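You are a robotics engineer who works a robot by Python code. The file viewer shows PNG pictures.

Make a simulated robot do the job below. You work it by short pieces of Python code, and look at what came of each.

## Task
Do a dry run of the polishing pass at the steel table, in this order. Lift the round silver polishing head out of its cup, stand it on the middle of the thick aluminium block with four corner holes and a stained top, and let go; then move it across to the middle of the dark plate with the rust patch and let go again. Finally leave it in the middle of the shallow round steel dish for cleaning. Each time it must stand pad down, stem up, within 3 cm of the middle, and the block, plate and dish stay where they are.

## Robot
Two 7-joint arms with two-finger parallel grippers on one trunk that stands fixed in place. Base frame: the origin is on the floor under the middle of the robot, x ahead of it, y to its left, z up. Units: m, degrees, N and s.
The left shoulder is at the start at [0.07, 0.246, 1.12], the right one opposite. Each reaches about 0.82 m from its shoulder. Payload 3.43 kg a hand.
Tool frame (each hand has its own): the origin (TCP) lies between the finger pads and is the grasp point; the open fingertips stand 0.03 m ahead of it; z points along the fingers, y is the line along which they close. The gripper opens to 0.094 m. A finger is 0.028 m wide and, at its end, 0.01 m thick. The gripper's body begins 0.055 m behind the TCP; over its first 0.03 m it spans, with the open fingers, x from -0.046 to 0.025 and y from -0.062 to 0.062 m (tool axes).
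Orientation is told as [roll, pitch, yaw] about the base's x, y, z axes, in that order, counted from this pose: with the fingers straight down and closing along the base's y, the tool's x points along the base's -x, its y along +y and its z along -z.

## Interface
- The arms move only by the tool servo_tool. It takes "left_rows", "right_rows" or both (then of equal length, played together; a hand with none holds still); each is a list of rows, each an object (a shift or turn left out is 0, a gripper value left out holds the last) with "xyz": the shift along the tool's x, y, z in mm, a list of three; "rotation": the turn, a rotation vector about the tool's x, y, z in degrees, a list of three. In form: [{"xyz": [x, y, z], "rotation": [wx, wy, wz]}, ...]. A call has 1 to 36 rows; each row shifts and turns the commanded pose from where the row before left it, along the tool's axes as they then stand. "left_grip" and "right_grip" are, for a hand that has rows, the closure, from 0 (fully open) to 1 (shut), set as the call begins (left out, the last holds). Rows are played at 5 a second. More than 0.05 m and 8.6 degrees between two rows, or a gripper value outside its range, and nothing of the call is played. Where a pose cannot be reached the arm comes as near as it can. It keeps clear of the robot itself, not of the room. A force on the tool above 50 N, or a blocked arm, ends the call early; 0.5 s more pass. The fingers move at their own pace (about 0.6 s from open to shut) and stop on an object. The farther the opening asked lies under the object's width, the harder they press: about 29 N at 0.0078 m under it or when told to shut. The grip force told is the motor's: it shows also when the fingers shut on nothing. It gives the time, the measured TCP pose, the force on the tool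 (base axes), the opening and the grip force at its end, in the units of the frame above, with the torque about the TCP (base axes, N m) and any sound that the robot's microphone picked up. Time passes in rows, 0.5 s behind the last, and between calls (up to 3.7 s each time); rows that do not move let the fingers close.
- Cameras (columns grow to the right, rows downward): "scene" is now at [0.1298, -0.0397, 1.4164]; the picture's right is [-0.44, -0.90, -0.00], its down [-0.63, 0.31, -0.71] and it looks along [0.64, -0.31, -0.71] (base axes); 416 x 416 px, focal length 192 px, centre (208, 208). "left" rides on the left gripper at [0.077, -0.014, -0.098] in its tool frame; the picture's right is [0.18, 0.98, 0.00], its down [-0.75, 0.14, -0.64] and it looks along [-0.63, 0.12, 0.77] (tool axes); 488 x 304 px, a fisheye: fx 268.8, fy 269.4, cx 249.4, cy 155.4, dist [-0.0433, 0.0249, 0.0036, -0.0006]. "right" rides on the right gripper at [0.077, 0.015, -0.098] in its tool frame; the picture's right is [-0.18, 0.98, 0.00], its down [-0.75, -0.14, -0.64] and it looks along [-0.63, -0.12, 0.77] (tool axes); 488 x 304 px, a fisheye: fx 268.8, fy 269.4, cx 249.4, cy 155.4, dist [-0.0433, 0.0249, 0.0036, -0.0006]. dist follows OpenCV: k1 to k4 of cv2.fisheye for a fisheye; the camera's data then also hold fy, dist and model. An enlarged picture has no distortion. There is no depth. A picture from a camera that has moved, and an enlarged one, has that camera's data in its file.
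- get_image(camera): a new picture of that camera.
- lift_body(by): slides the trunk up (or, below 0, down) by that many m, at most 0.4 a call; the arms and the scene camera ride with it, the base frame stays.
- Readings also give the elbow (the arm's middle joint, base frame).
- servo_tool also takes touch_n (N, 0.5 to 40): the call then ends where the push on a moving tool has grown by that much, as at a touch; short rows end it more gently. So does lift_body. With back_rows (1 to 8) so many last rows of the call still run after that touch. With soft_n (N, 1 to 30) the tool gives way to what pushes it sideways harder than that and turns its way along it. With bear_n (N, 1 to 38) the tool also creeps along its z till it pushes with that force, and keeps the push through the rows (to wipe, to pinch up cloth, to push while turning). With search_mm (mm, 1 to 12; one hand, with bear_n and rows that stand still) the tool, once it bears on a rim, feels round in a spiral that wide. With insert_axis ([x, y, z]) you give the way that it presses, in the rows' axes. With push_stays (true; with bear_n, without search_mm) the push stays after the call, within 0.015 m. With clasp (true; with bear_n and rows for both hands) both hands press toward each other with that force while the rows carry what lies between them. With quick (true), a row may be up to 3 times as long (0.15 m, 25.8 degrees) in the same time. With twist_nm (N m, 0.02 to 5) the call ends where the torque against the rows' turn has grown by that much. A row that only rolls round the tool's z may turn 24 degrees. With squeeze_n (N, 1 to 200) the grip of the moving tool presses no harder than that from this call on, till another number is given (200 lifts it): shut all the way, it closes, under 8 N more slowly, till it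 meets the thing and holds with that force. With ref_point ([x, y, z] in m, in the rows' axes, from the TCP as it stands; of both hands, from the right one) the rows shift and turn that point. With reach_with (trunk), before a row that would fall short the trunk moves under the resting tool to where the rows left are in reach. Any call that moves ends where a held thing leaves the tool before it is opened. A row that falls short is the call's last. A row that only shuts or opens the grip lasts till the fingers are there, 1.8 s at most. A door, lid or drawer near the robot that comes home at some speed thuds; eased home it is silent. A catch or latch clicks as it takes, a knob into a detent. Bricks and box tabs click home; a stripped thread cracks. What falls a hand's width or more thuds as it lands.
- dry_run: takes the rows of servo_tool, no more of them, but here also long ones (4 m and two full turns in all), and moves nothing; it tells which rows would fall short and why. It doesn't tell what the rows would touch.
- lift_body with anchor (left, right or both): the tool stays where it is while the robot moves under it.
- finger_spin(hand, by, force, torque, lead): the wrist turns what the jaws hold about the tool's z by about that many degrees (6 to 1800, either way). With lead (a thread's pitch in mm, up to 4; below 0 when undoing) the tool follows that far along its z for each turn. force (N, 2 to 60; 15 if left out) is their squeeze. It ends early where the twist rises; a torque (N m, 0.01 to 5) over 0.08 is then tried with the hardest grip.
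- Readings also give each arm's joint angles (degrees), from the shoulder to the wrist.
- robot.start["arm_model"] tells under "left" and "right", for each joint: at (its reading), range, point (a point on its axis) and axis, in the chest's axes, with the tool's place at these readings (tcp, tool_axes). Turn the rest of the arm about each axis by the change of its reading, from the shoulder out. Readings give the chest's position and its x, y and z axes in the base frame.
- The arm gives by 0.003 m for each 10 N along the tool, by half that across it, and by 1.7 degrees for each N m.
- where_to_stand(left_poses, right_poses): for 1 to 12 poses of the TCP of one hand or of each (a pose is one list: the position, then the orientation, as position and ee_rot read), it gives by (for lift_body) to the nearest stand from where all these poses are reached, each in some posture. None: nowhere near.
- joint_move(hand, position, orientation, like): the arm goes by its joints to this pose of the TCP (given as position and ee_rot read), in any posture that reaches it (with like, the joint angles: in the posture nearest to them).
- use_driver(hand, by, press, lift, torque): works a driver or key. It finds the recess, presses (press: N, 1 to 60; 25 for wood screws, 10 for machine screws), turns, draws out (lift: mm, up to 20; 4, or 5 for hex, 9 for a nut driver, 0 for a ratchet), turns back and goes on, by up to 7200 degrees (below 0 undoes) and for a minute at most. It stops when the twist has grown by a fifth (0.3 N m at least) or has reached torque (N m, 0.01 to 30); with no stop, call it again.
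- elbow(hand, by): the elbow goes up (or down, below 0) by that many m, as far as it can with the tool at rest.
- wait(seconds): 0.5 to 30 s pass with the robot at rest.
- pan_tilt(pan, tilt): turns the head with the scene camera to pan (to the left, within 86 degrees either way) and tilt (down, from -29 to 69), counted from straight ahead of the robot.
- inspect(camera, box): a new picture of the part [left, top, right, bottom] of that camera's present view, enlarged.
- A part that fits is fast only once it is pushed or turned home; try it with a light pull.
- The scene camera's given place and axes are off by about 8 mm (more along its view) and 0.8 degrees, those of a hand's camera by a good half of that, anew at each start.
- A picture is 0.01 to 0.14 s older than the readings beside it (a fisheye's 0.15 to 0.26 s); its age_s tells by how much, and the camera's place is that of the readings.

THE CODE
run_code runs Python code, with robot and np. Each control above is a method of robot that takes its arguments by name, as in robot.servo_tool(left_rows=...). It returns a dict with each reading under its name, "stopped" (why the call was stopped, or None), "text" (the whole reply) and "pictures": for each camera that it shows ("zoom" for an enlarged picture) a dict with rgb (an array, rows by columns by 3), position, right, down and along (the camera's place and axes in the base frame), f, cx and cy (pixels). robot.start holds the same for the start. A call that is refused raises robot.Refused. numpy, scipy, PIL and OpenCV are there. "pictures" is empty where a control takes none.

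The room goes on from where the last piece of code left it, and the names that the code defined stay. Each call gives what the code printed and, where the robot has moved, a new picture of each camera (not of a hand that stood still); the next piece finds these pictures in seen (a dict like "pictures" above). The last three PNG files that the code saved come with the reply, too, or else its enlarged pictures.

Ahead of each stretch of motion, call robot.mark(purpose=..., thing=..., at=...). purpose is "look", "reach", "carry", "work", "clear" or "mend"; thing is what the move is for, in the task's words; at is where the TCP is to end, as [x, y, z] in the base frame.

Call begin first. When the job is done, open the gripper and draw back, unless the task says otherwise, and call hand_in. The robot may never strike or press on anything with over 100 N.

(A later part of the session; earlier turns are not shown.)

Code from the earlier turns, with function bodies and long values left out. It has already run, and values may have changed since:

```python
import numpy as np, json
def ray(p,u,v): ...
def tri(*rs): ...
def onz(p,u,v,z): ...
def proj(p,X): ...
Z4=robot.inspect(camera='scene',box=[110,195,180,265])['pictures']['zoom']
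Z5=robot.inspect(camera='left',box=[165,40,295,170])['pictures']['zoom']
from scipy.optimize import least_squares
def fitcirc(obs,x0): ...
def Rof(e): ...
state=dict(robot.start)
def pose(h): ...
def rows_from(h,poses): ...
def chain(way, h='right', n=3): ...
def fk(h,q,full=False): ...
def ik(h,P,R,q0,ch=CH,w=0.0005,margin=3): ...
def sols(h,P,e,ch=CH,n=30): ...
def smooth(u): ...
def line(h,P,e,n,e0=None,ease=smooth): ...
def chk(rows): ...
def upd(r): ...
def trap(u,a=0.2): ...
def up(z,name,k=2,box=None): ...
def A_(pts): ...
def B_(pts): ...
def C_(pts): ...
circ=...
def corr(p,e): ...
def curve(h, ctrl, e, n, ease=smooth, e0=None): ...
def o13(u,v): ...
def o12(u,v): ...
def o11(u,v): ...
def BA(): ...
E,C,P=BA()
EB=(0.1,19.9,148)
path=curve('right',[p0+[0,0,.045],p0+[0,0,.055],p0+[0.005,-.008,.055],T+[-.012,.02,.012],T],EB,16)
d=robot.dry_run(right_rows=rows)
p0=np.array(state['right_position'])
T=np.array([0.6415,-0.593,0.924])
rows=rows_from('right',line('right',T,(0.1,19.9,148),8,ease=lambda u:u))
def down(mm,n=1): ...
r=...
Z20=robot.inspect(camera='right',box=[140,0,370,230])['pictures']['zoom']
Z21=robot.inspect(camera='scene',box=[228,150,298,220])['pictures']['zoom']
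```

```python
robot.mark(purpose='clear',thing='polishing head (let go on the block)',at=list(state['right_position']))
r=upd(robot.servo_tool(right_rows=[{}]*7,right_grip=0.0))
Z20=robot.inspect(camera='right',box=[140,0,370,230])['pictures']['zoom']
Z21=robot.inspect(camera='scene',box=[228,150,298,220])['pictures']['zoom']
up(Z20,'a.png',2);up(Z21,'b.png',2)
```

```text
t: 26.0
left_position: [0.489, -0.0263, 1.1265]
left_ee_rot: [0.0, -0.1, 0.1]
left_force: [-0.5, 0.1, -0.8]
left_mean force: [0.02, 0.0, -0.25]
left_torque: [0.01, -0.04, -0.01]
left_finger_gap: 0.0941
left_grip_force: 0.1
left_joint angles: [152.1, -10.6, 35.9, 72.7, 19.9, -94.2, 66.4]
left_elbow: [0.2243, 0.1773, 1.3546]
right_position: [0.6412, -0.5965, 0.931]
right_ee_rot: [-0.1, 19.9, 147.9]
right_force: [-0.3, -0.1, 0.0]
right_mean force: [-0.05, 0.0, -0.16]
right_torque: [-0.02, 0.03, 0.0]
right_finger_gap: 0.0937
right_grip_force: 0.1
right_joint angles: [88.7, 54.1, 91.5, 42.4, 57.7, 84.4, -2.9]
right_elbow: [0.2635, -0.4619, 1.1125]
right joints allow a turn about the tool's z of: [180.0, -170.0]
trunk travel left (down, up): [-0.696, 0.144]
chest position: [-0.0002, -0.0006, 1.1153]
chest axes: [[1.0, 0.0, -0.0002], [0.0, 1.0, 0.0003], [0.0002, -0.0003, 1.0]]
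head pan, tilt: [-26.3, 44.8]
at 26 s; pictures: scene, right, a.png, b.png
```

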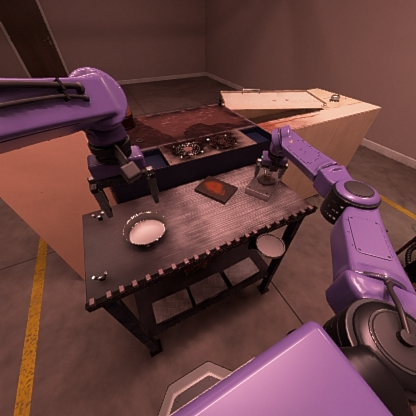

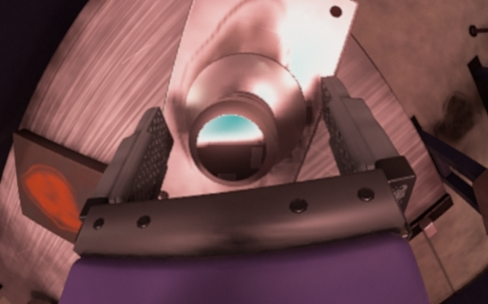

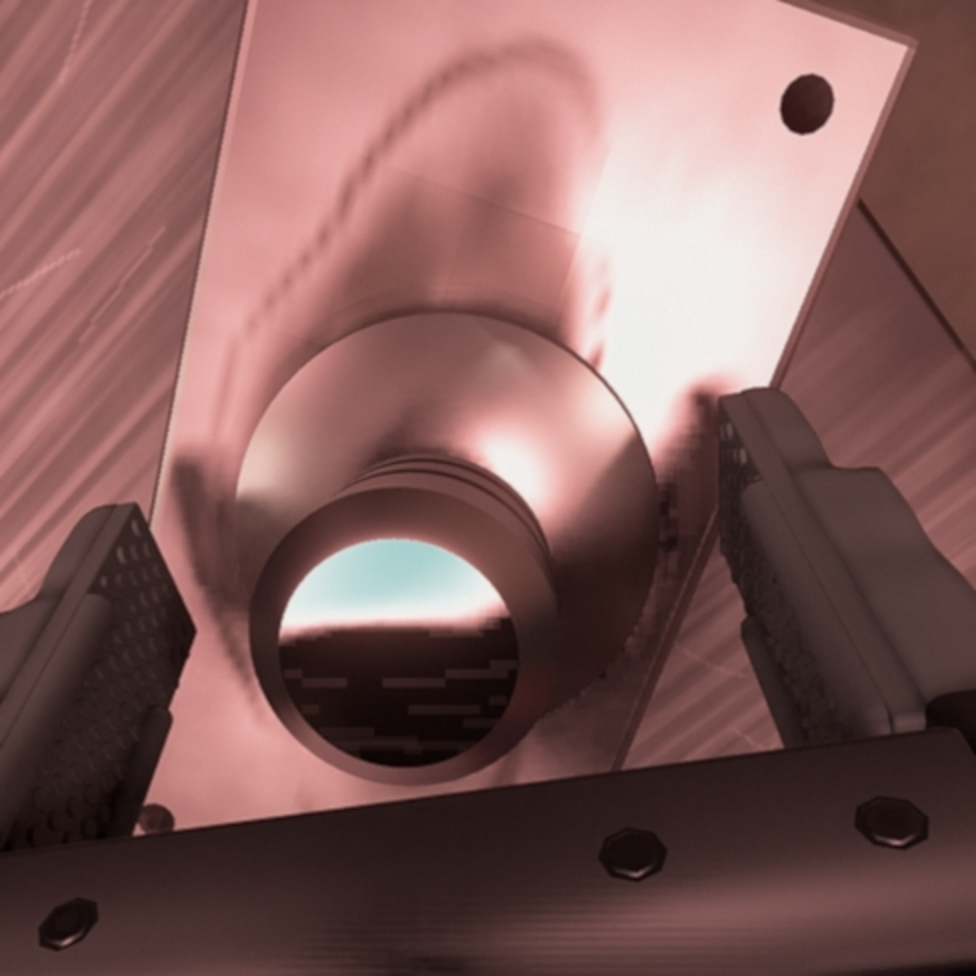

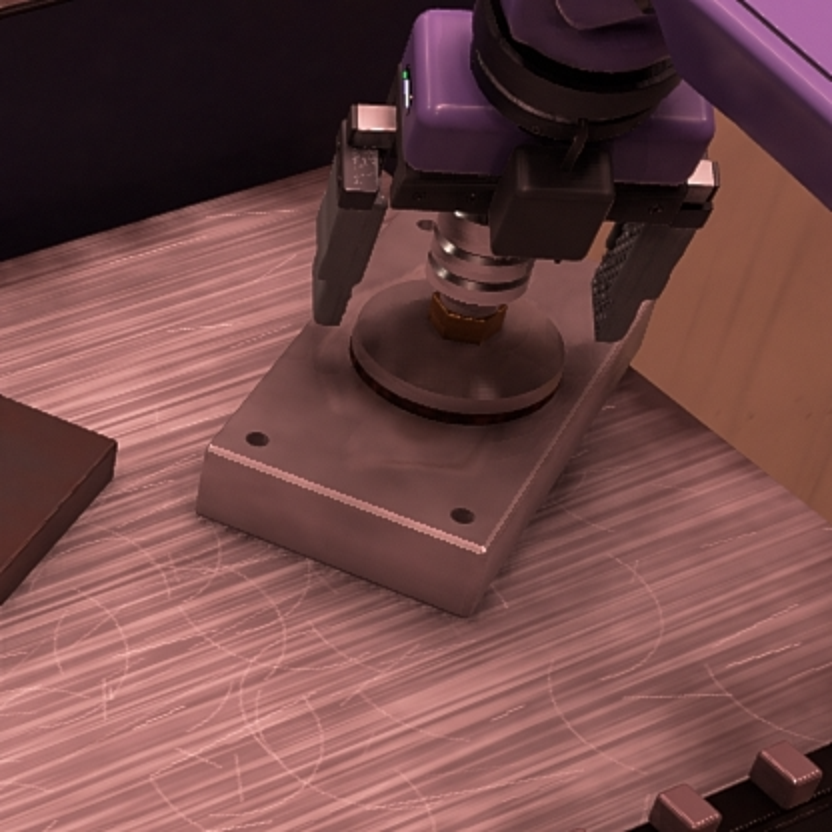

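```python
q=corr(Z21,E['scene'])
Hh=np.array([onz(q,u,v,0.8766) for u,v in B_([(257,438),(462,515),(425,225)])]); ctr=(Hh[1]+Hh[2])/2
dc=fitcirc([(q,B_([(352,338),(385,378),(470,402),(545,385),(565,355),(385,290)]))],[.64,-.59,.888,.039]) if False else None
D=np.array([onz(q,u,v,0.8766+0.011) for u,v in B_([(352,338),(385,378),(470,402),(545,385),(565,355),(385,290)])])
o=least_squares(lambda x:np.linalg.norm(D[:,:2]-x[:2],axis=1)-x[2],[.64,-.59,.04]).x
print('block middle',ctr,'head',o,'offset',np.linalg.norm(o[:2]-ctr[:2]))
assert np.linalg.norm(o[:2]-ctr[:2])<0.015
p0=np.array(state['right_position'])
T=np.array([0.710,-0.376,0.928]); EP=(0,19.9,165)
mk=lambda: curve('right',[np.array(state['right_position'])+[0,0,.03],np.array(state['right_position'])+[0.005,.02,.03],T+[-.012,-.04,.025],T+[0,0,.015],T],EP,18)
rows=rows_from('right',mk());print(chk(rows)); d=robot.dry_run(right_rows=rows); print(d['text'])
for p,_ in mk(): print(p)
```

```text
block middle [ 0.6438 -0.5946  0.8766] head [ 0.6405 -0.5959  0.0393] offset 0.0035899648862834487
(np.float64(20.71012587840505), np.float64(1.416332475329896))
every row is in reach
[ 0.6412 -0.5964  0.9332]
[ 0.6415 -0.5954  0.9394]
[ 0.6432 -0.5895  0.947 ]
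[ 0.6467 -0.578   0.9517]
[ 0.6513 -0.5632  0.954 ]
[ 0.6565 -0.5464  0.955 ]
[ 0.6622 -0.5281  0.9551]
[ 0.6683 -0.5089  0.9546]
[ 0.6745 -0.4892  0.9535]
[ 0.6807 -0.4695  0.952 ]
[ 0.6867 -0.4503  0.9502]
[ 0.6924 -0.4321  0.948 ]
[ 0.6977 -0.4155  0.9454]
[ 0.7023 -0.4009  0.9424]
[ 0.706  -0.3889  0.939 ]
[ 0.7087 -0.3803  0.9348]
[ 0.7099 -0.3764  0.9302]
[ 0.71  -0.376  0.928]
at 26 s; pictures: scene
```

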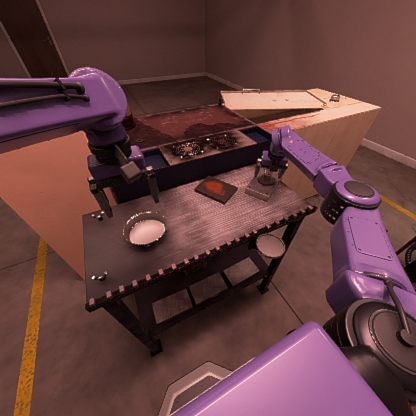

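```python
r=robot.wait(seconds=1.0); state.update({k:v for k,v in r.items() if k!='pictures'})
robot.mark(purpose='reach',thing='polishing head (grip again on the block)',at=list(state['right_position']))
r=upd(robot.servo_tool(right_rows=[{}],right_grip=1.0))
assert 0.037<r['right_finger_gap']<0.045 and r['right_grip_force']>25
robot.mark(purpose='carry',thing='polishing head to the dark plate with the rust patch',at=[float(x) for x in T])
r=upd(robot.servo_tool(right_rows=rows_from('right',mk())))
Z22=robot.inspect(camera='right',box=[140,0,370,230])['pictures']['zoom']
Z23=robot.inspect(camera='scene',box=[182,148,252,218])['pictures']['zoom']
up(Z22,'a.png',2);up(Z23,'b.png',2)
```

```text
t: 28.2
left_position: [0.4889, -0.0262, 1.1265]
left_ee_rot: [0.0, -0.1, 0.1]
left_force: [0.0, -0.4, 0.2]
left_mean force: [0.28, -0.09, -0.01]
left_torque: [0.01, -0.03, 0.01]
left_finger_gap: 0.0941
left_grip_force: 0.1
left_joint angles: [152.1, -10.6, 35.9, 72.7, 19.9, -94.2, 66.4]
left_elbow: [0.2243, 0.1773, 1.3546]
right_position: [0.6413, -0.5961, 0.9307]
right_ee_rot: [0.2, 19.8, 148.0]
right_force: [0.0, 0.1, 1.1]
right_mean force: [0.36, -0.02, 0.47]
right_torque: [-0.05, 0.03, -0.05]
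right_finger_gap: 0.0417
right_grip_force: 29.8
right_joint angles: [88.7, 54.0, 91.4, 42.4, 57.6, 84.4, -2.8]
right_elbow: [0.2635, -0.4619, 1.1125]
right joints allow a turn about the tool's z of: [180.0, -170.0]
trunk travel left (down, up): [-0.696, 0.144]
chest position: [-0.0003, -0.0005, 1.1153]
chest axes: [[1.0, 0.0, 0.0], [0.0, 1.0, 0.0002], [0.0, -0.0002, 1.0]]
head pan, tilt: [-26.3, 44.8]
t: 32.6
left_position: [0.4883, -0.0279, 1.1256]
left_ee_rot: [0.0, -0.1, 0.1]
left_force: [-1.0, -0.2, -0.2]
left_torque: [0.0, 0.0, 0.01]
left_finger_gap: 0.0941
left_grip_force: 0.0
left_joint angles: [152.1, -10.6, 35.9, 72.7, 19.9, -94.2, 66.4]
left_elbow: [0.2243, 0.1773, 1.3546]
right_position: [0.7093, -0.3725, 0.9273]
right_ee_rot: [-0.1, 19.7, 164.9]
right_force: [0.5, 0.7, -4.1]
right_torque: [0.02, 0.03, 0.02]
right_finger_gap: 0.0417
right_grip_force: 28.9
right_joint angles: [89.9, 38.9, 88.6, 52.2, 56.7, 84.7, 5.5]
right_elbow: [0.3139, -0.4031, 1.1109]
right joints allow a turn about the tool's z of: [180.0, -180.0]
trunk travel left (down, up): [-0.696, 0.144]
chest position: [0.0016, -0.0006, 1.115]
chest axes: [[1.0, 0.0, -0.0008], [0.0, 1.0, 0.0005], [0.0008, -0.0005, 1.0]]
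head pan, tilt: [-26.3, 44.8]
at 33 s; pictures: scene, right, a.png, b.png
```

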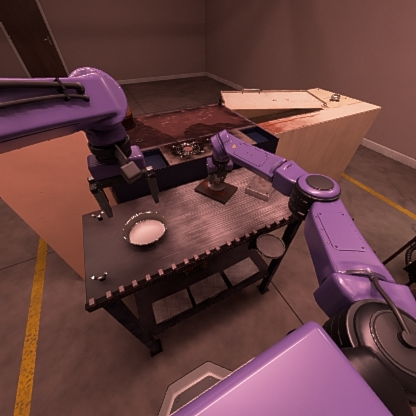

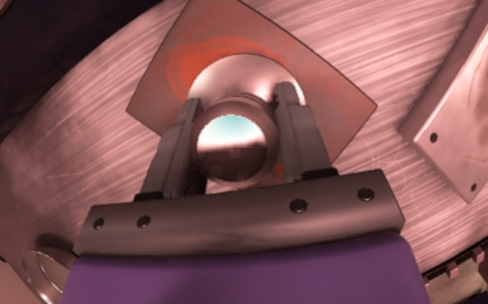

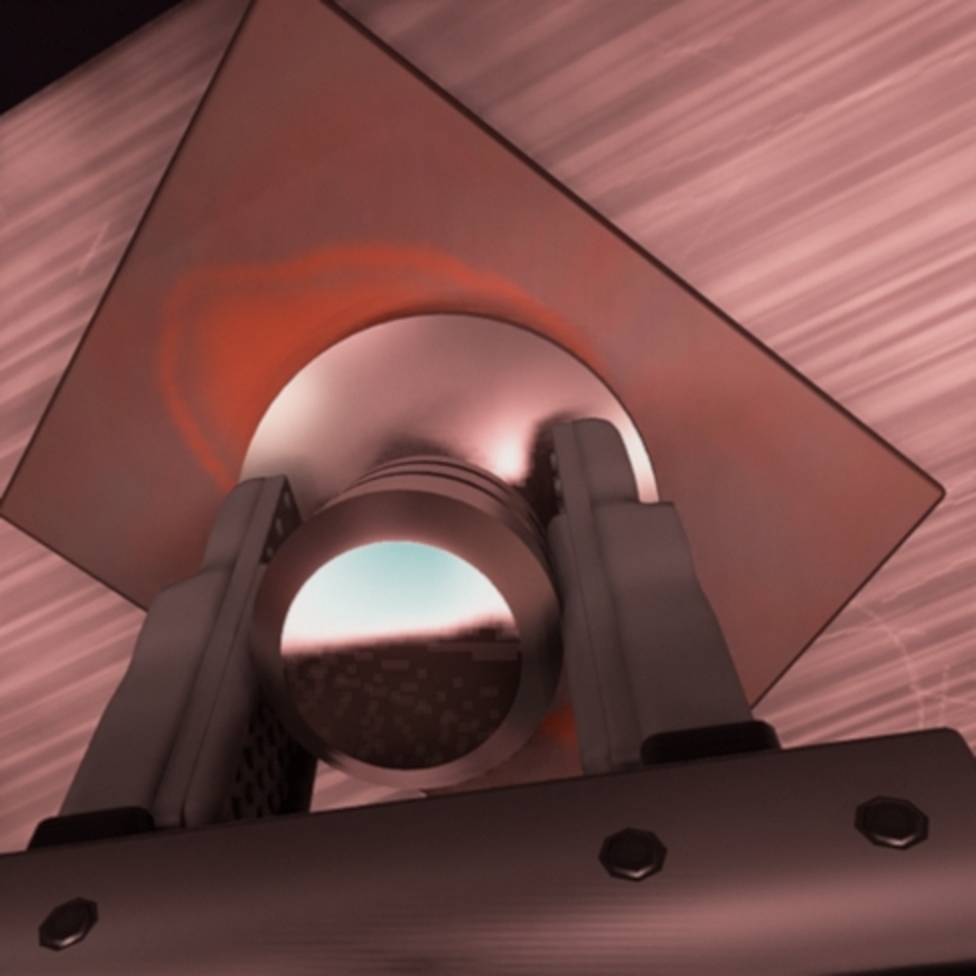

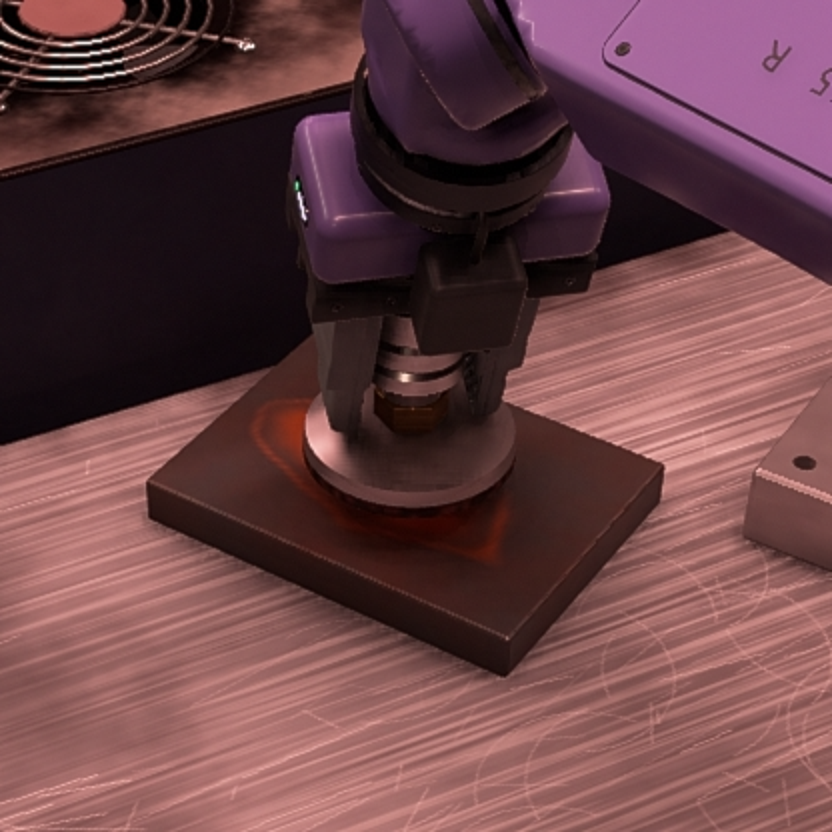

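```python
q=corr(Z22,E['right']); cc=np.array([onz(q,u,v,0.8612) for u,v in B_([(-3,512),(945,492)])]); print(cc,cc.mean(0))
T=np.array([0.7105,-0.3745,0.909])
rows=rows_from('right',line('right',T,(0,19.8,165),8,ease=lambda u:u))+down(0.8)
robot.mark(purpose='carry',thing='polishing head onto the dark plate with the rust patch',at=[0.7105,-0.3745,0.9155])
r=upd(robot.servo_tool(right_rows=rows,touch_n=3,back_rows=1))
if r['stopped'] and abs(r['right_position'][2]-0.9155)<0.004:
    robot.mark(purpose='clear',thing='polishing head (let go on the plate)',at=list(state['right_position']))
    r=upd(robot.servo_tool(right_rows=[{}]*11,right_grip=0.0))
Z22=robot.inspect(camera='right',box=[120,0,385,265])['pictures']['zoom']
Z23=robot.inspect(camera='scene',box=[182,148,252,218])['pictures']['zoom']
up(Z22,'a.png',2);up(Z23,'b.png',2)
```

```text
[[ 0.7561 -0.2867  0.8612]
 [ 0.6791 -0.4652  0.8612]] [ 0.7176 -0.3759  0.8612]
t: 35.4
left_position: [0.4892, -0.0268, 1.1265]
left_ee_rot: [0.0, -0.1, 0.1]
left_force: [0.4, 0.0, 0.5]
left_torque: [0.0, -0.02, 0.02]
left_finger_gap: 0.0941
left_grip_force: 0.1
left_joint angles: [152.1, -10.6, 35.9, 72.7, 19.9, -94.2, 66.4]
left_elbow: [0.2243, 0.1773, 1.3546]
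right_position: [0.7091, -0.3733, 0.9171]
right_ee_rot: [0.0, 20.2, 165.0]
right_force: [-0.1, 0.0, -0.9]
right_torque: [-0.15, 0.09, -0.01]
right_finger_gap: 0.0417
right_grip_force: 28.8
right_joint angles: [88.7, 38.8, 88.5, 52.1, 56.7, 82.9, 6.4]
right_elbow: [0.3146, -0.4031, 1.11]
right joints allow a turn about the tool's z of: [170.0, -180.0]
a touch in row 8; it went on from row 9
trunk travel left (down, up): [-0.696, 0.144]
chest position: [0.0, 0.0003, 1.1155]
chest axes: [[1.0, 0.0, 0.0], [0.0, 1.0, 0.0], [0.0, 0.0, 1.0]]
head pan, tilt: [-26.3, 44.8]
at 35 s; pictures: scene, right, a.png, b.png
```

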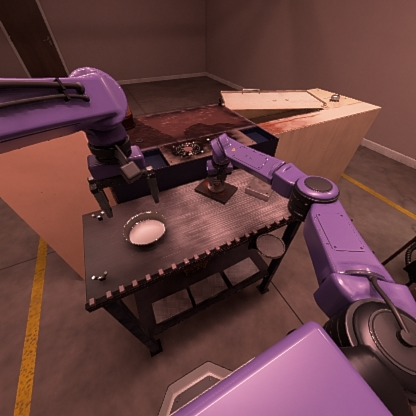

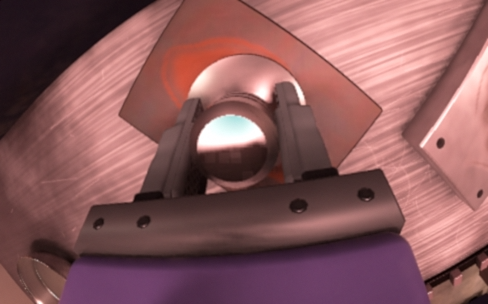

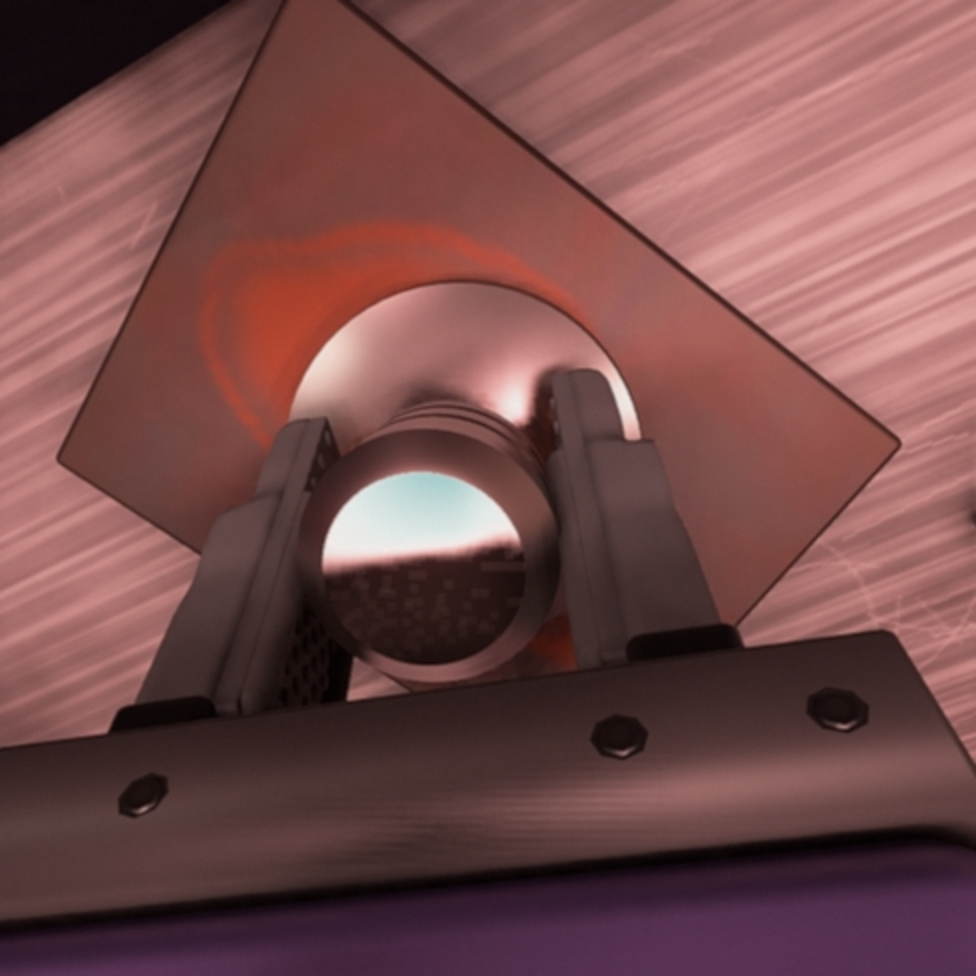

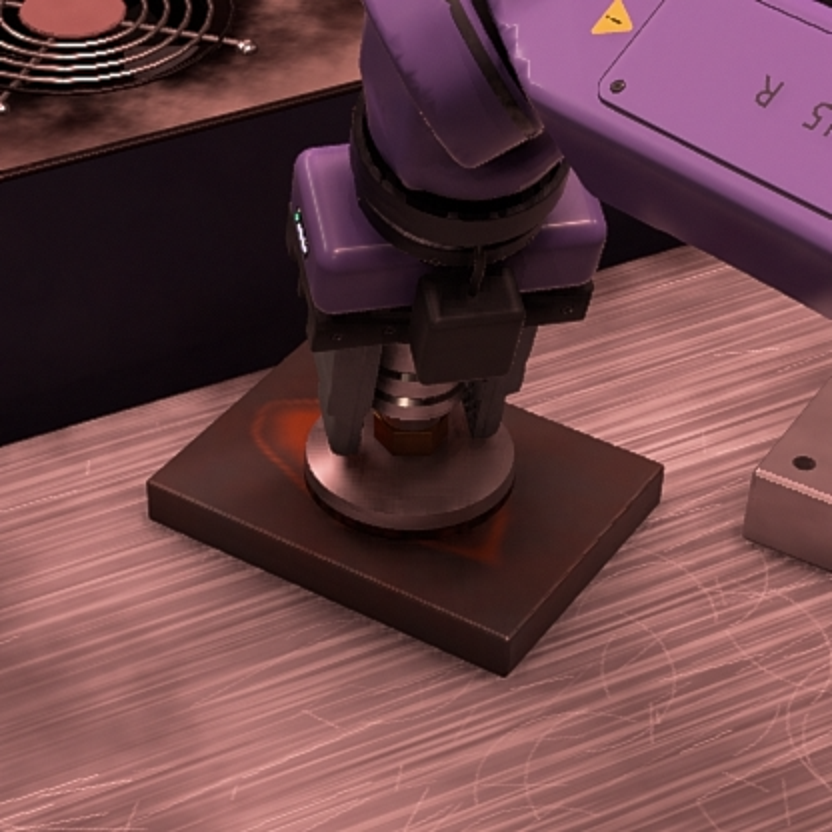

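```python
robot.mark(purpose='clear',thing='polishing head (let go on the plate)',at=list(state['right_position']))
r=upd(robot.servo_tool(right_rows=[{}]*11,right_grip=0.0))
Z22=robot.inspect(camera='right',box=[120,0,385,265])['pictures']['zoom']
Z23=robot.inspect(camera='scene',box=[182,148,252,218])['pictures']['zoom']
up(Z22,'a.png',2);up(Z23,'b.png',2)
```

```text
t: 38.6
left_position: [0.4894, -0.0269, 1.1264]
left_ee_rot: [0.0, -0.1, 0.1]
left_force: [0.5, -1.0, 1.2]
left_mean force: [0.06, -0.08, -0.01]
left_torque: [0.0, -0.05, -0.01]
left_finger_gap: 0.0941
left_grip_force: 0.0
left_joint angles: [152.1, -10.6, 35.9, 72.7, 19.9, -94.2, 66.4]
left_elbow: [0.2243, 0.1773, 1.3546]
right_position: [0.7099, -0.3753, 0.9161]
right_ee_rot: [0.1, 20.2, 165.0]
right_force: [-0.4, 0.4, 0.4]
right_mean force: [-0.12, -0.02, -0.07]
right_torque: [-0.01, -0.01, -0.01]
right_finger_gap: 0.0937
right_grip_force: 0.1
right_joint angles: [88.6, 38.7, 88.5, 51.9, 56.7, 82.8, 6.4]
right_elbow: [0.3164, -0.4014, 1.1069]
right joints allow a turn about the tool's z of: [170.0, -180.0]
trunk travel left (down, up): [-0.696, 0.144]
chest position: [0.0002, 0.0002, 1.1154]
chest axes: [[1.0, 0.0, -0.0002], [0.0, 1.0, 0.0002], [0.0002, -0.0002, 1.0]]
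head pan, tilt: [-26.3, 44.8]
at 39 s; pictures: scene, right, a.png, b.png
```

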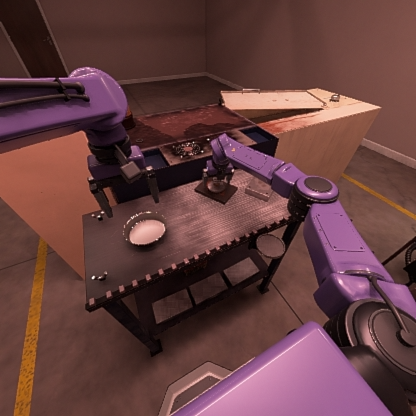

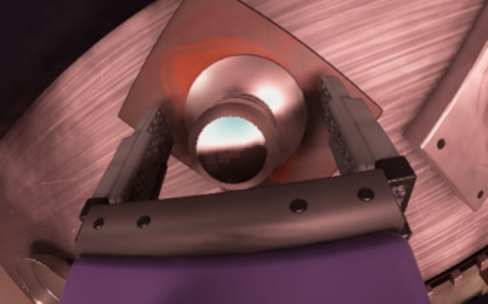

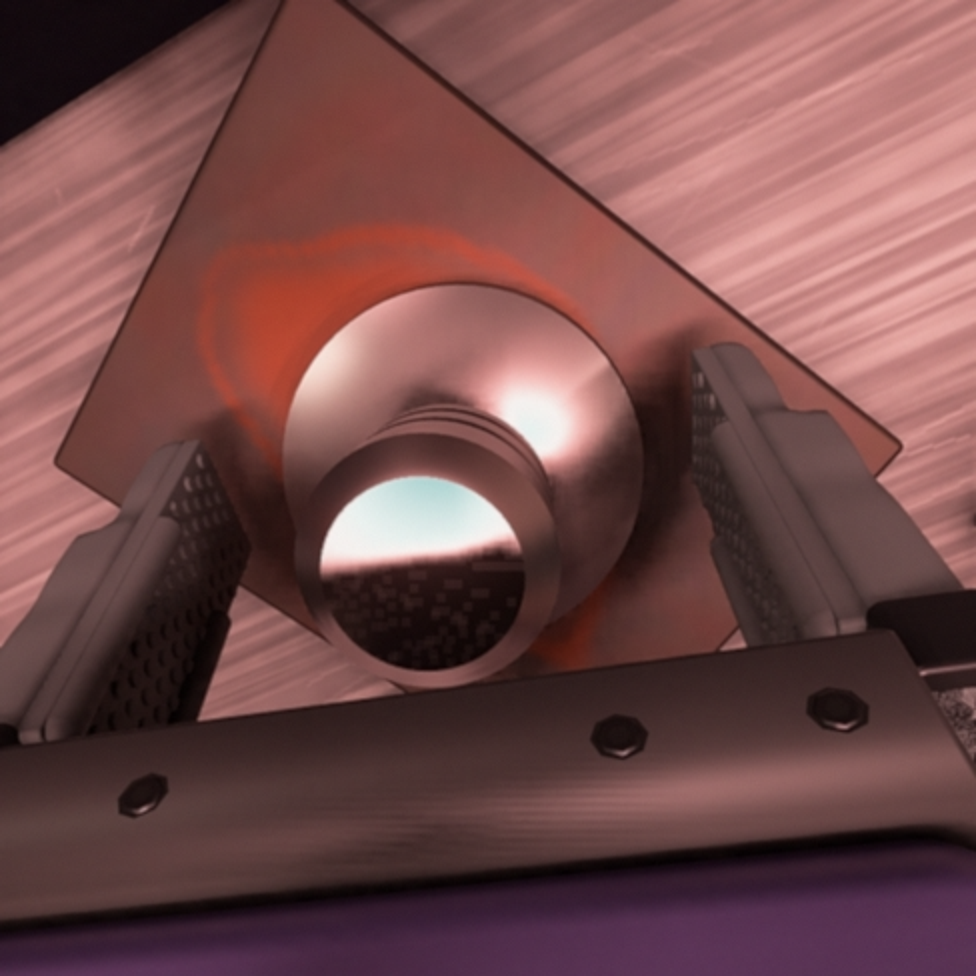

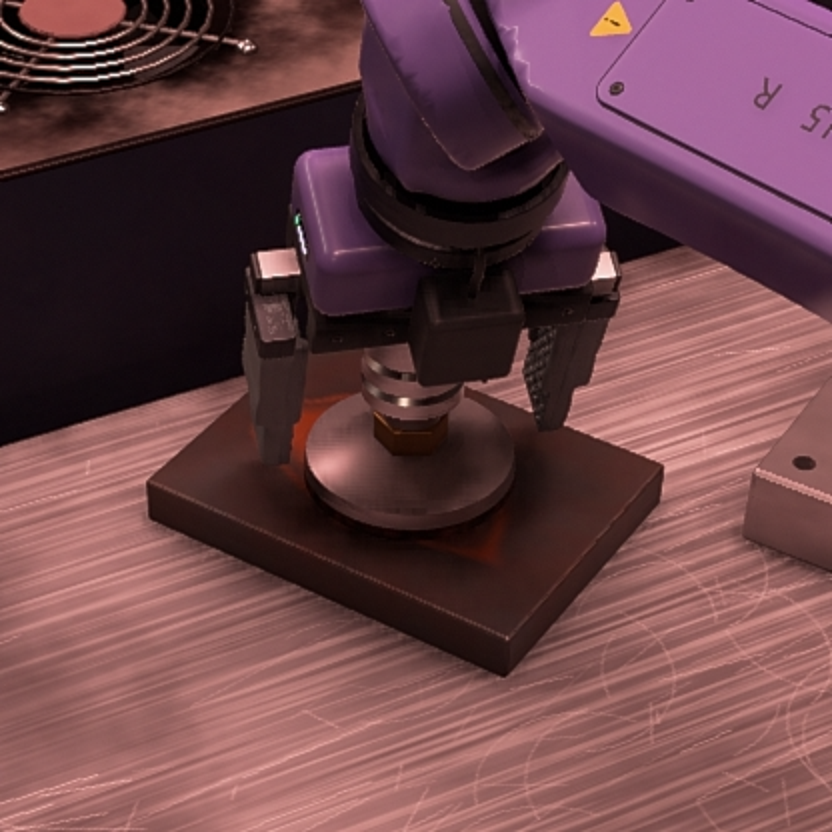

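```python
q=corr(Z23,E['scene']); cc=np.array([onz(q,u,v,0.8612) for u,v in B_([(147,483),(663,465)])]).mean(0)
D=np.array([onz(q,u,v,0.8612+0.011) for u,v in B_([(306,455),(335,495),(420,516),(490,497),(514,458),(335,407)])])
o=least_squares(lambda x:np.linalg.norm(D[:,:2]-x[:2],axis=1)-x[2],[.7,-.37,.04]).x
print('plate middle',cc,'head',o,'offset',np.linalg.norm(o[:2]-cc[:2]))
T=np.array([0.605,-0.038,0.960]); ED=(0.1,20.2,178); TL=np.array([0.44,0.22,1.126]); N=22
def mk():
    p0=np.array(state['right_position'])
    return curve('right',[p0+[0,0,.05],p0+[-.01,.03,.06],T+[.02,-.09,.03],T+[0,0,.025],T],ED,N)
def mkl(): return line('left',TL,(0,0,0),N,ease=lambda u:smooth(min(1,u/0.7)))
rows=rows_from('right',mk()); lrows=rows_from('left',mkl()); print(chk(rows),chk(lrows))
for (p,_),(l,_) in zip(mk(),mkl()): print(p,l)
print(robot.dry_run(right_rows=rows,left_rows=lrows)['text'])
```

```text
plate middle [ 0.713  -0.377   0.8612] head [ 0.7129 -0.3784  0.0389] offset 0.001364061370771851
(np.float64(26.29125983693481), np.float64(0.8839218632607115)) (np.float64(24.47435553886189), np.float64(0.01374615346375381))
[ 0.7099 -0.3753  0.9184] [ 0.4888 -0.0239  1.1264]
[ 0.7097 -0.3748  0.9251] [ 0.4871 -0.0155  1.1264]
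[ 0.7088 -0.3721  0.9352] [ 0.4845 -0.0024  1.1264]
[ 0.7061 -0.364   0.9463] [0.4811 0.0144 1.1263]
[ 0.7014 -0.3501  0.9552] [0.4772 0.0343 1.1263]
[ 0.6955 -0.3325  0.9618] [0.4727 0.0563 1.1263]
[ 0.6888 -0.3123  0.9669] [0.4681 0.0798 1.1262]
[ 0.6815 -0.2901  0.9709] [0.4633 0.1038 1.1262]
[ 0.6738 -0.2665  0.9741] [0.4585 0.1275 1.1261]
[ 0.6659 -0.242   0.9766] [0.454  0.1502 1.1261]
[ 0.6579 -0.2171  0.9785] [0.4498 0.1711 1.1261]
[ 0.65   -0.192   0.9798] [0.4462 0.1892 1.126 ]
[ 0.6423 -0.1674  0.9806] [0.4432 0.2039 1.126 ]
[ 0.635  -0.1435  0.9809] [0.4412 0.2142 1.126 ]
[ 0.6281 -0.1208  0.9806] [0.4401 0.2195 1.126 ]
[ 0.6219 -0.0998  0.9797] [0.44  0.22  1.126]
[ 0.6165 -0.0809  0.978 ] [0.44  0.22  1.126]
[ 0.6119 -0.0645  0.9756] [0.44  0.22  1.126]
[ 0.6084 -0.0514  0.9722] [0.44  0.22  1.126]
[ 0.606  -0.0422  0.9675] [0.44  0.22  1.126]
[ 0.6051 -0.0383  0.9623] [0.44  0.22  1.126]
[ 0.605 -0.038  0.96 ] [0.44  0.22  1.126]
every row is in reach
at 39 s; pictures: scene
```

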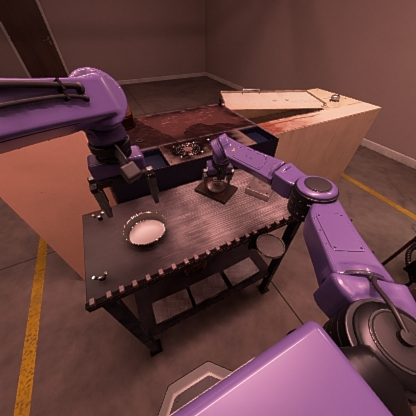

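```python
robot.mark(purpose='reach',thing='polishing head (grip again on the plate)',at=list(state['right_position']))
r=upd(robot.servo_tool(right_rows=[{}],right_grip=1.0))
assert 0.037<r['right_finger_gap']<0.045 and r['right_grip_force']>25
robot.mark(purpose='carry',thing='polishing head to the steel dish (left hand makes room)',at=[float(x) for x in T])
r=upd(robot.servo_tool(right_rows=rows_from('right',mk()),left_rows=rows_from('left',mkl())))
Z24=robot.inspect(camera='right',box=[120,0,385,265])['pictures']['zoom']
Z25=robot.inspect(camera='scene',box=[110,190,180,260])['pictures']['zoom']
up(Z24,'a.png',2);up(Z25,'b.png',2)
```

```text
t: 39.7
left_position: [0.4891, -0.0267, 1.1265]
left_ee_rot: [0.0, -0.1, 0.1]
left_force: [-0.5, -0.1, -0.1]
left_mean force: [-0.06, 0.18, 0.1]
left_torque: [0.0, 0.0, 0.0]
left_finger_gap: 0.0941
left_grip_force: 0.0
left_joint angles: [152.1, -10.6, 35.9, 72.7, 19.9, -94.2, 66.4]
left_elbow: [0.2243, 0.1773, 1.3546]
right_position: [0.7101, -0.3755, 0.9166]
right_ee_rot: [0.0, 20.2, 165.0]
right_force: [-0.5, -0.4, 3.2]
right_mean force: [0.09, -0.1, 1.69]
right_torque: [-0.02, 0.06, -0.03]
right_finger_gap: 0.0419
right_grip_force: 28.8
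right_joint angles: [88.6, 38.7, 88.6, 51.7, 56.9, 82.7, 6.3]
right_elbow: [0.3164, -0.4014, 1.1069]
right joints allow a turn about the tool's z of: [170.0, -180.0]
trunk travel left (down, up): [-0.696, 0.144]
chest position: [-0.0001, 0.0004, 1.1155]
chest axes: [[1.0, 0.0, 0.0001], [0.0, 1.0, 0.0], [-0.0001, 0.0, 1.0]]
head pan, tilt: [-26.3, 44.8]
t: 44.9
left_position: [0.4405, 0.2191, 1.1267]
left_ee_rot: [0.0, -0.1, 0.1]
left_force: [-0.1, -0.2, 0.0]
left_torque: [-0.03, 0.03, 0.0]
left_finger_gap: 0.0941
left_grip_force: 0.0
left_joint angles: [169.0, 28.6, 24.9, 106.8, -3.9, -92.0, 57.8]
left_elbow: [0.1446, 0.3739, 1.3668]
right_position: [0.6059, -0.0352, 0.9595]
right_ee_rot: [0.2, 19.9, 178.1]
right_force: [-0.3, -0.6, -4.1]
right_torque: [-0.03, 0.02, 0.01]
right_finger_gap: 0.0419
right_grip_force: 28.7
right_joint angles: [95.1, 19.1, 87.0, 80.4, 47.5, 96.8, 35.3]
right_elbow: [0.3511, -0.3136, 1.1407]
left joints allow a turn about the tool's z of: [300.0, -110.0]
right joints allow a turn about the tool's z of: [190.0, -210.0]
trunk travel left (down, up): [-0.696, 0.144]
chest position: [0.0011, 0.0003, 1.1156]
chest axes: [[1.0, 0.0, -0.0007], [0.0, 1.0, 0.0], [0.0007, 0.0, 1.0]]
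head pan, tilt: [-26.3, 44.8]
at 45 s; pictures: scene, right, left, a.png, b.png
```

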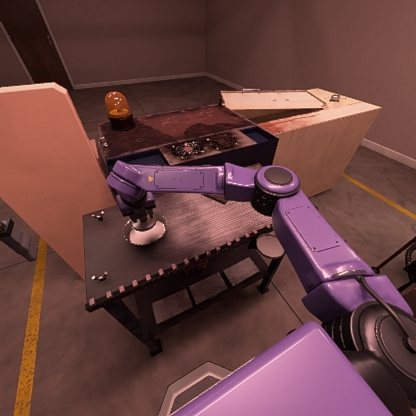

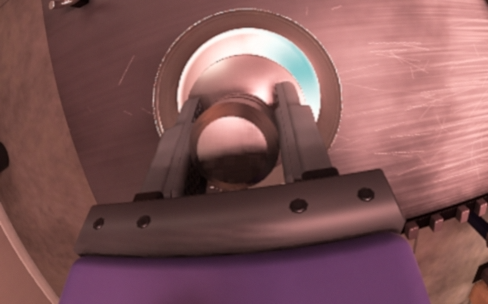

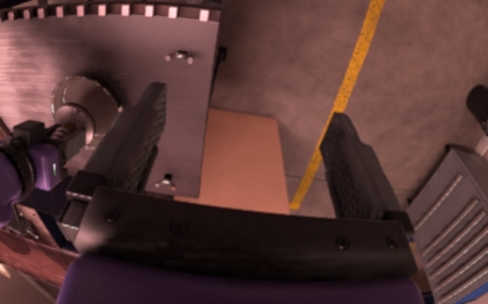

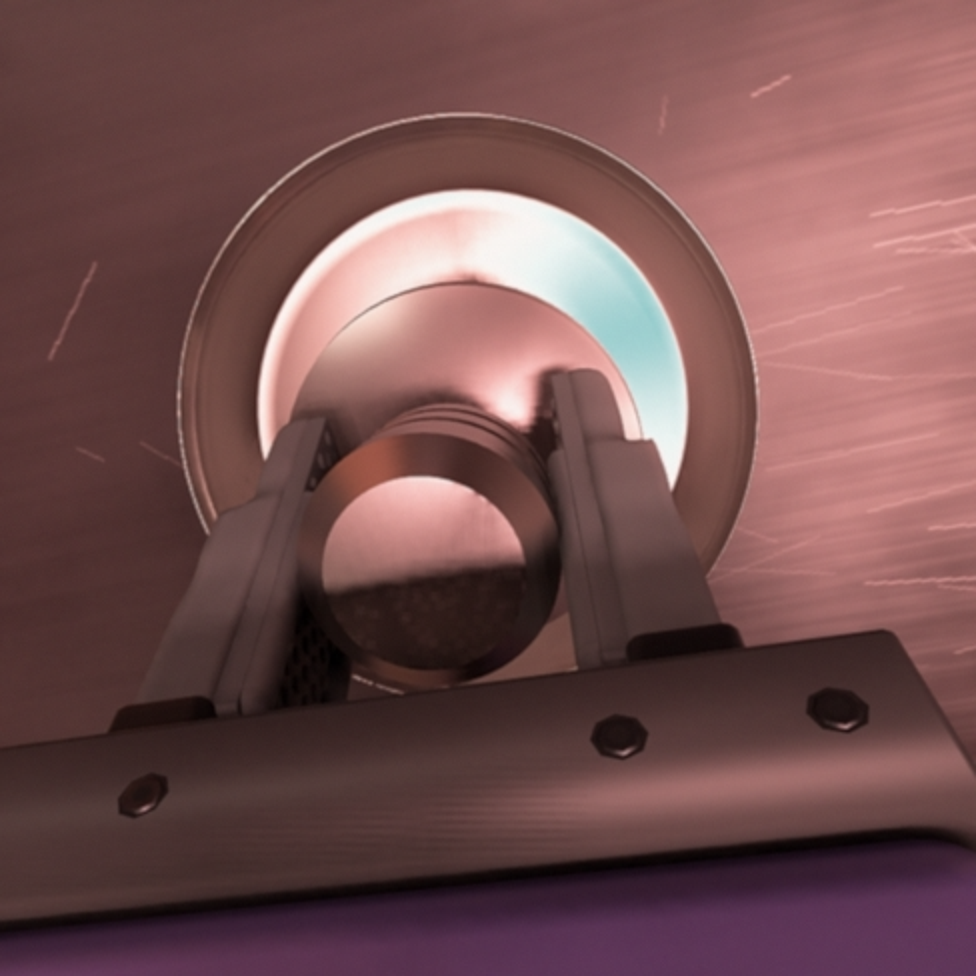

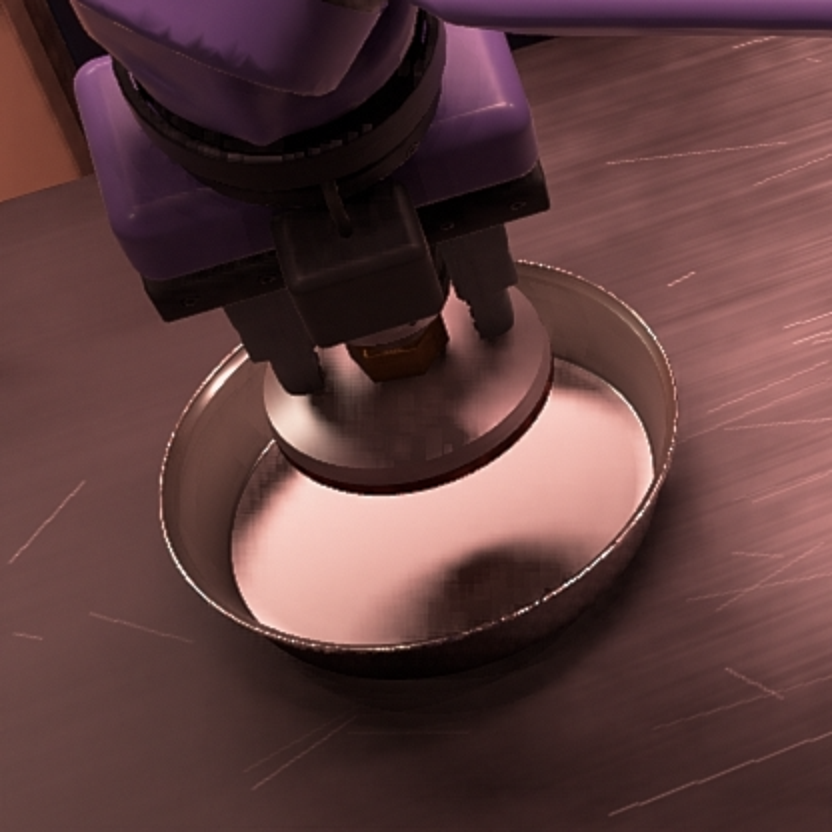

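```python
q=corr(Z24,E['right']); sc=corr(Z4,E['scene']); lf=corr(Z5,E['left'])
rim=B_([(179,400),(260,205),(460,113),(660,190),(758,400),(725,550),(205,530),(380,688)])
flo=B_([(258,410),(320,255),(470,190),(620,250),(688,400)])
print('rim',fitcirc([(q,rim),(sc,circ['drim'][1][0][2]),(lf,circ['drim'][1][1][2])],[.6,-.037,.88,.07]))
print('floor',fitcirc([(q,flo),(sc,circ['dfloor'][1][0][2]),(lf,circ['dfloor'][1][1][2])],[.6,-.037,.85,.06]))
def c2(q,pts,z):
    D=np.array([onz(q,u,v,z) for u,v in pts]); return least_squares(lambda x:np.linalg.norm(D[:,:2]-x[:2],axis=1)-x[2],[.6,-.04,.05]).x
print('rim from hand',c2(q,rim,.885),'head',c2(q,B_([(292,415),(350,322),(460,283),(580,325),(640,430)]),.9595-.044),c2(q,B_([(322,570),(420,476),(525,570),(430,669)]),.9595+.023))
```

```text
rim (array([ 0.6105, -0.0368,  0.8835,  0.0742]), np.float64(0.0010213369785526446))
floor (array([ 0.6096, -0.037 ,  0.8536,  0.0631]), np.float64(0.0009916245070141368))
rim from hand [ 0.6113 -0.036   0.0729] head [ 0.6105 -0.0381  0.0384] [ 0.6107 -0.0376  0.0137]
at 45 s; pictures: none, as the robot has not moved
```

```python
T=np.array([0.6055,-0.0355,0.897])
rows=rows_from('right',line('right',T,(0.1,20.1,178),16,ease=lambda u:1-(1-u)**1.3))+down(0.8)
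robot.mark(purpose='carry',thing='polishing head into the steel dish',at=[0.6055,-0.0355,0.907])
r=upd(robot.servo_tool(right_rows=rows,touch_n=3,back_rows=1))
Z24=robot.inspect(camera='right',box=[110,0,395,285])['pictures']['zoom']
Z25=robot.inspect(camera='scene',box=[110,190,180,260])['pictures']['zoom']
```

```text
t: 48.7
left_position: [0.44, 0.2211, 1.1263]
left_ee_rot: [0.0, -0.1, 0.1]
left_force: [-0.4, -0.9, 0.3]
left_torque: [0.0, -0.03, 0.03]
left_finger_gap: 0.0941
left_grip_force: 0.2
left_joint angles: [169.2, 28.7, 24.9, 106.7, -3.9, -92.1, 57.8]
left_elbow: [0.1459, 0.3732, 1.367]
right_position: [0.6053, -0.0372, 0.911]
right_ee_rot: [0.0, 20.0, 178.1]
right_force: [0.6, -0.3, -2.0]
right_torque: [0.09, -0.02, 0.0]
right_finger_gap: 0.0419
right_grip_force: 28.9
right_joint angles: [90.1, 19.1, 85.4, 80.5, 45.3, 91.7, 38.8]
right_elbow: [0.3551, -0.315, 1.1143]
right joints allow a turn about the tool's z of: [180.0, -220.0]
a touch in row 14; it went on from row 17
trunk travel left (down, up): [-0.696, 0.144]
chest position: [0.0007, 0.0005, 1.1156]
chest axes: [[1.0, 0.0001, -0.0003], [-0.0001, 1.0, -0.0002], [0.0003, 0.0002, 1.0]]
head pan, tilt: [-26.3, 44.8]
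at 49 s; pictures: scene, right, 095_zoom.png, 096_zoom.png
```

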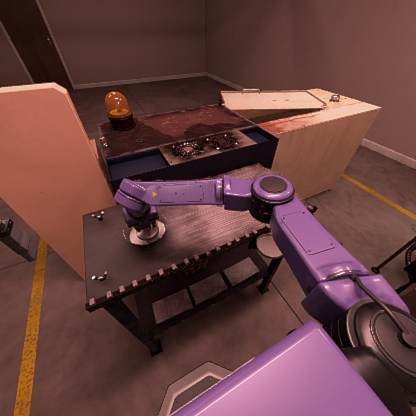

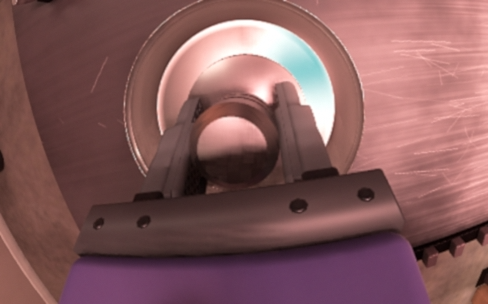

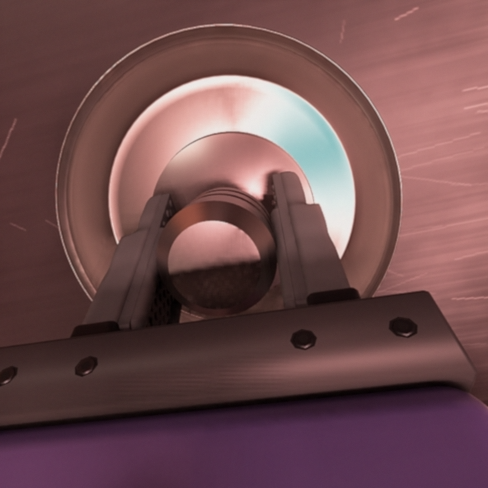

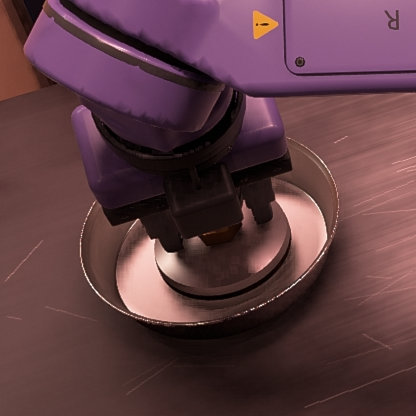

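```python
T=np.array([0.545,-0.10,1.06])
robot.mark(purpose='clear',thing='polishing head (let go in the dish, draw back)',at=[float(x) for x in T])
r=upd(robot.servo_tool(right_rows=[{}]*2,right_grip=0.17))
assert r['right_finger_gap']>0.07
p0=np.array(state['right_position'])
path=curve('right',[p0+[-.003,0,.08],p0+[-.01,0,.12],T],(0,20,175),13)
rows=rows_from('right',path);print(chk(rows))
r=upd(robot.servo_tool(right_rows=rows))
Z26=robot.inspect(camera='scene',box=[110,190,180,260])['pictures']['zoom']
Z27=robot.inspect(camera='left',box=[30,55,150,175])['pictures']['zoom']
up(Z26,'a.png',2);up(Z27,'b.png',2)
```

```text
t: 49.4
left_position: [0.4399, 0.2209, 1.1262]
left_ee_rot: [0.0, -0.1, 0.1]
left_force: [-0.4, -0.5, 0.3]
left_mean force: [-0.15, -0.14, -0.13]
left_torque: [-0.03, 0.01, -0.01]
left_finger_gap: 0.0941
left_grip_force: 0.0
left_joint angles: [169.1, 28.7, 24.9, 106.7, -3.9, -92.1, 57.8]
left_elbow: [0.1453, 0.3758, 1.3663]
right_position: [0.6062, -0.0358, 0.9087]
right_ee_rot: [0.0, 20.0, 178.0]
right_force: [-0.3, 0.6, 0.1]
right_mean force: [-0.01, -0.04, -0.32]
right_torque: [0.01, -0.03, -0.03]
right_finger_gap: 0.0781
right_grip_force: 0.1
right_joint angles: [90.0, 19.1, 85.4, 80.4, 45.2, 91.6, 38.9]
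right_elbow: [0.3542, -0.3144, 1.1113]
right joints allow a turn about the tool's z of: [180.0, -220.0]
trunk travel left (down, up): [-0.696, 0.144]
chest position: [0.0006, 0.0004, 1.1156]
chest axes: [[1.0, 0.0, -0.0002], [0.0, 1.0, -0.0001], [0.0002, 0.0001, 1.0]]
head pan, tilt: [-26.3, 44.8]
(np.float64(22.070453086165173), np.float64(0.34547109695041495))
t: 52.6
left_position: [0.4399, 0.221, 1.1263]
left_ee_rot: [0.0, -0.1, 0.1]
left_force: [0.5, 0.8, 0.0]
left_torque: [-0.02, 0.01, -0.01]
left_finger_gap: 0.0941
left_grip_force: 0.0
left_joint angles: [169.2, 28.7, 24.9, 106.7, -3.9, -92.1, 57.8]
left_elbow: [0.1453, 0.3758, 1.3663]
right_position: [0.5411, -0.1021, 1.0597]
right_ee_rot: [-0.4, 20.2, 174.9]
right_force: [-1.0, 0.1, -0.3]
right_torque: [0.01, 0.0, 0.0]
right_finger_gap: 0.0781
right_grip_force: 0.0
right_joint angles: [107.9, 34.7, 88.7, 99.7, 52.5, 108.3, 35.1]
right_elbow: [0.3112, -0.3875, 1.196]
right joints allow a turn about the tool's z of: [180.0, -210.0]
trunk travel left (down, up): [-0.696, 0.144]
chest position: [0.0006, 0.0004, 1.1156]
chest axes: [[1.0, 0.0, -0.0002], [0.0, 1.0, -0.0001], [0.0002, 0.0001, 1.0]]
head pan, tilt: [-26.3, 44.8]
at 53 s; pictures: scene, right, a.png, b.png
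```

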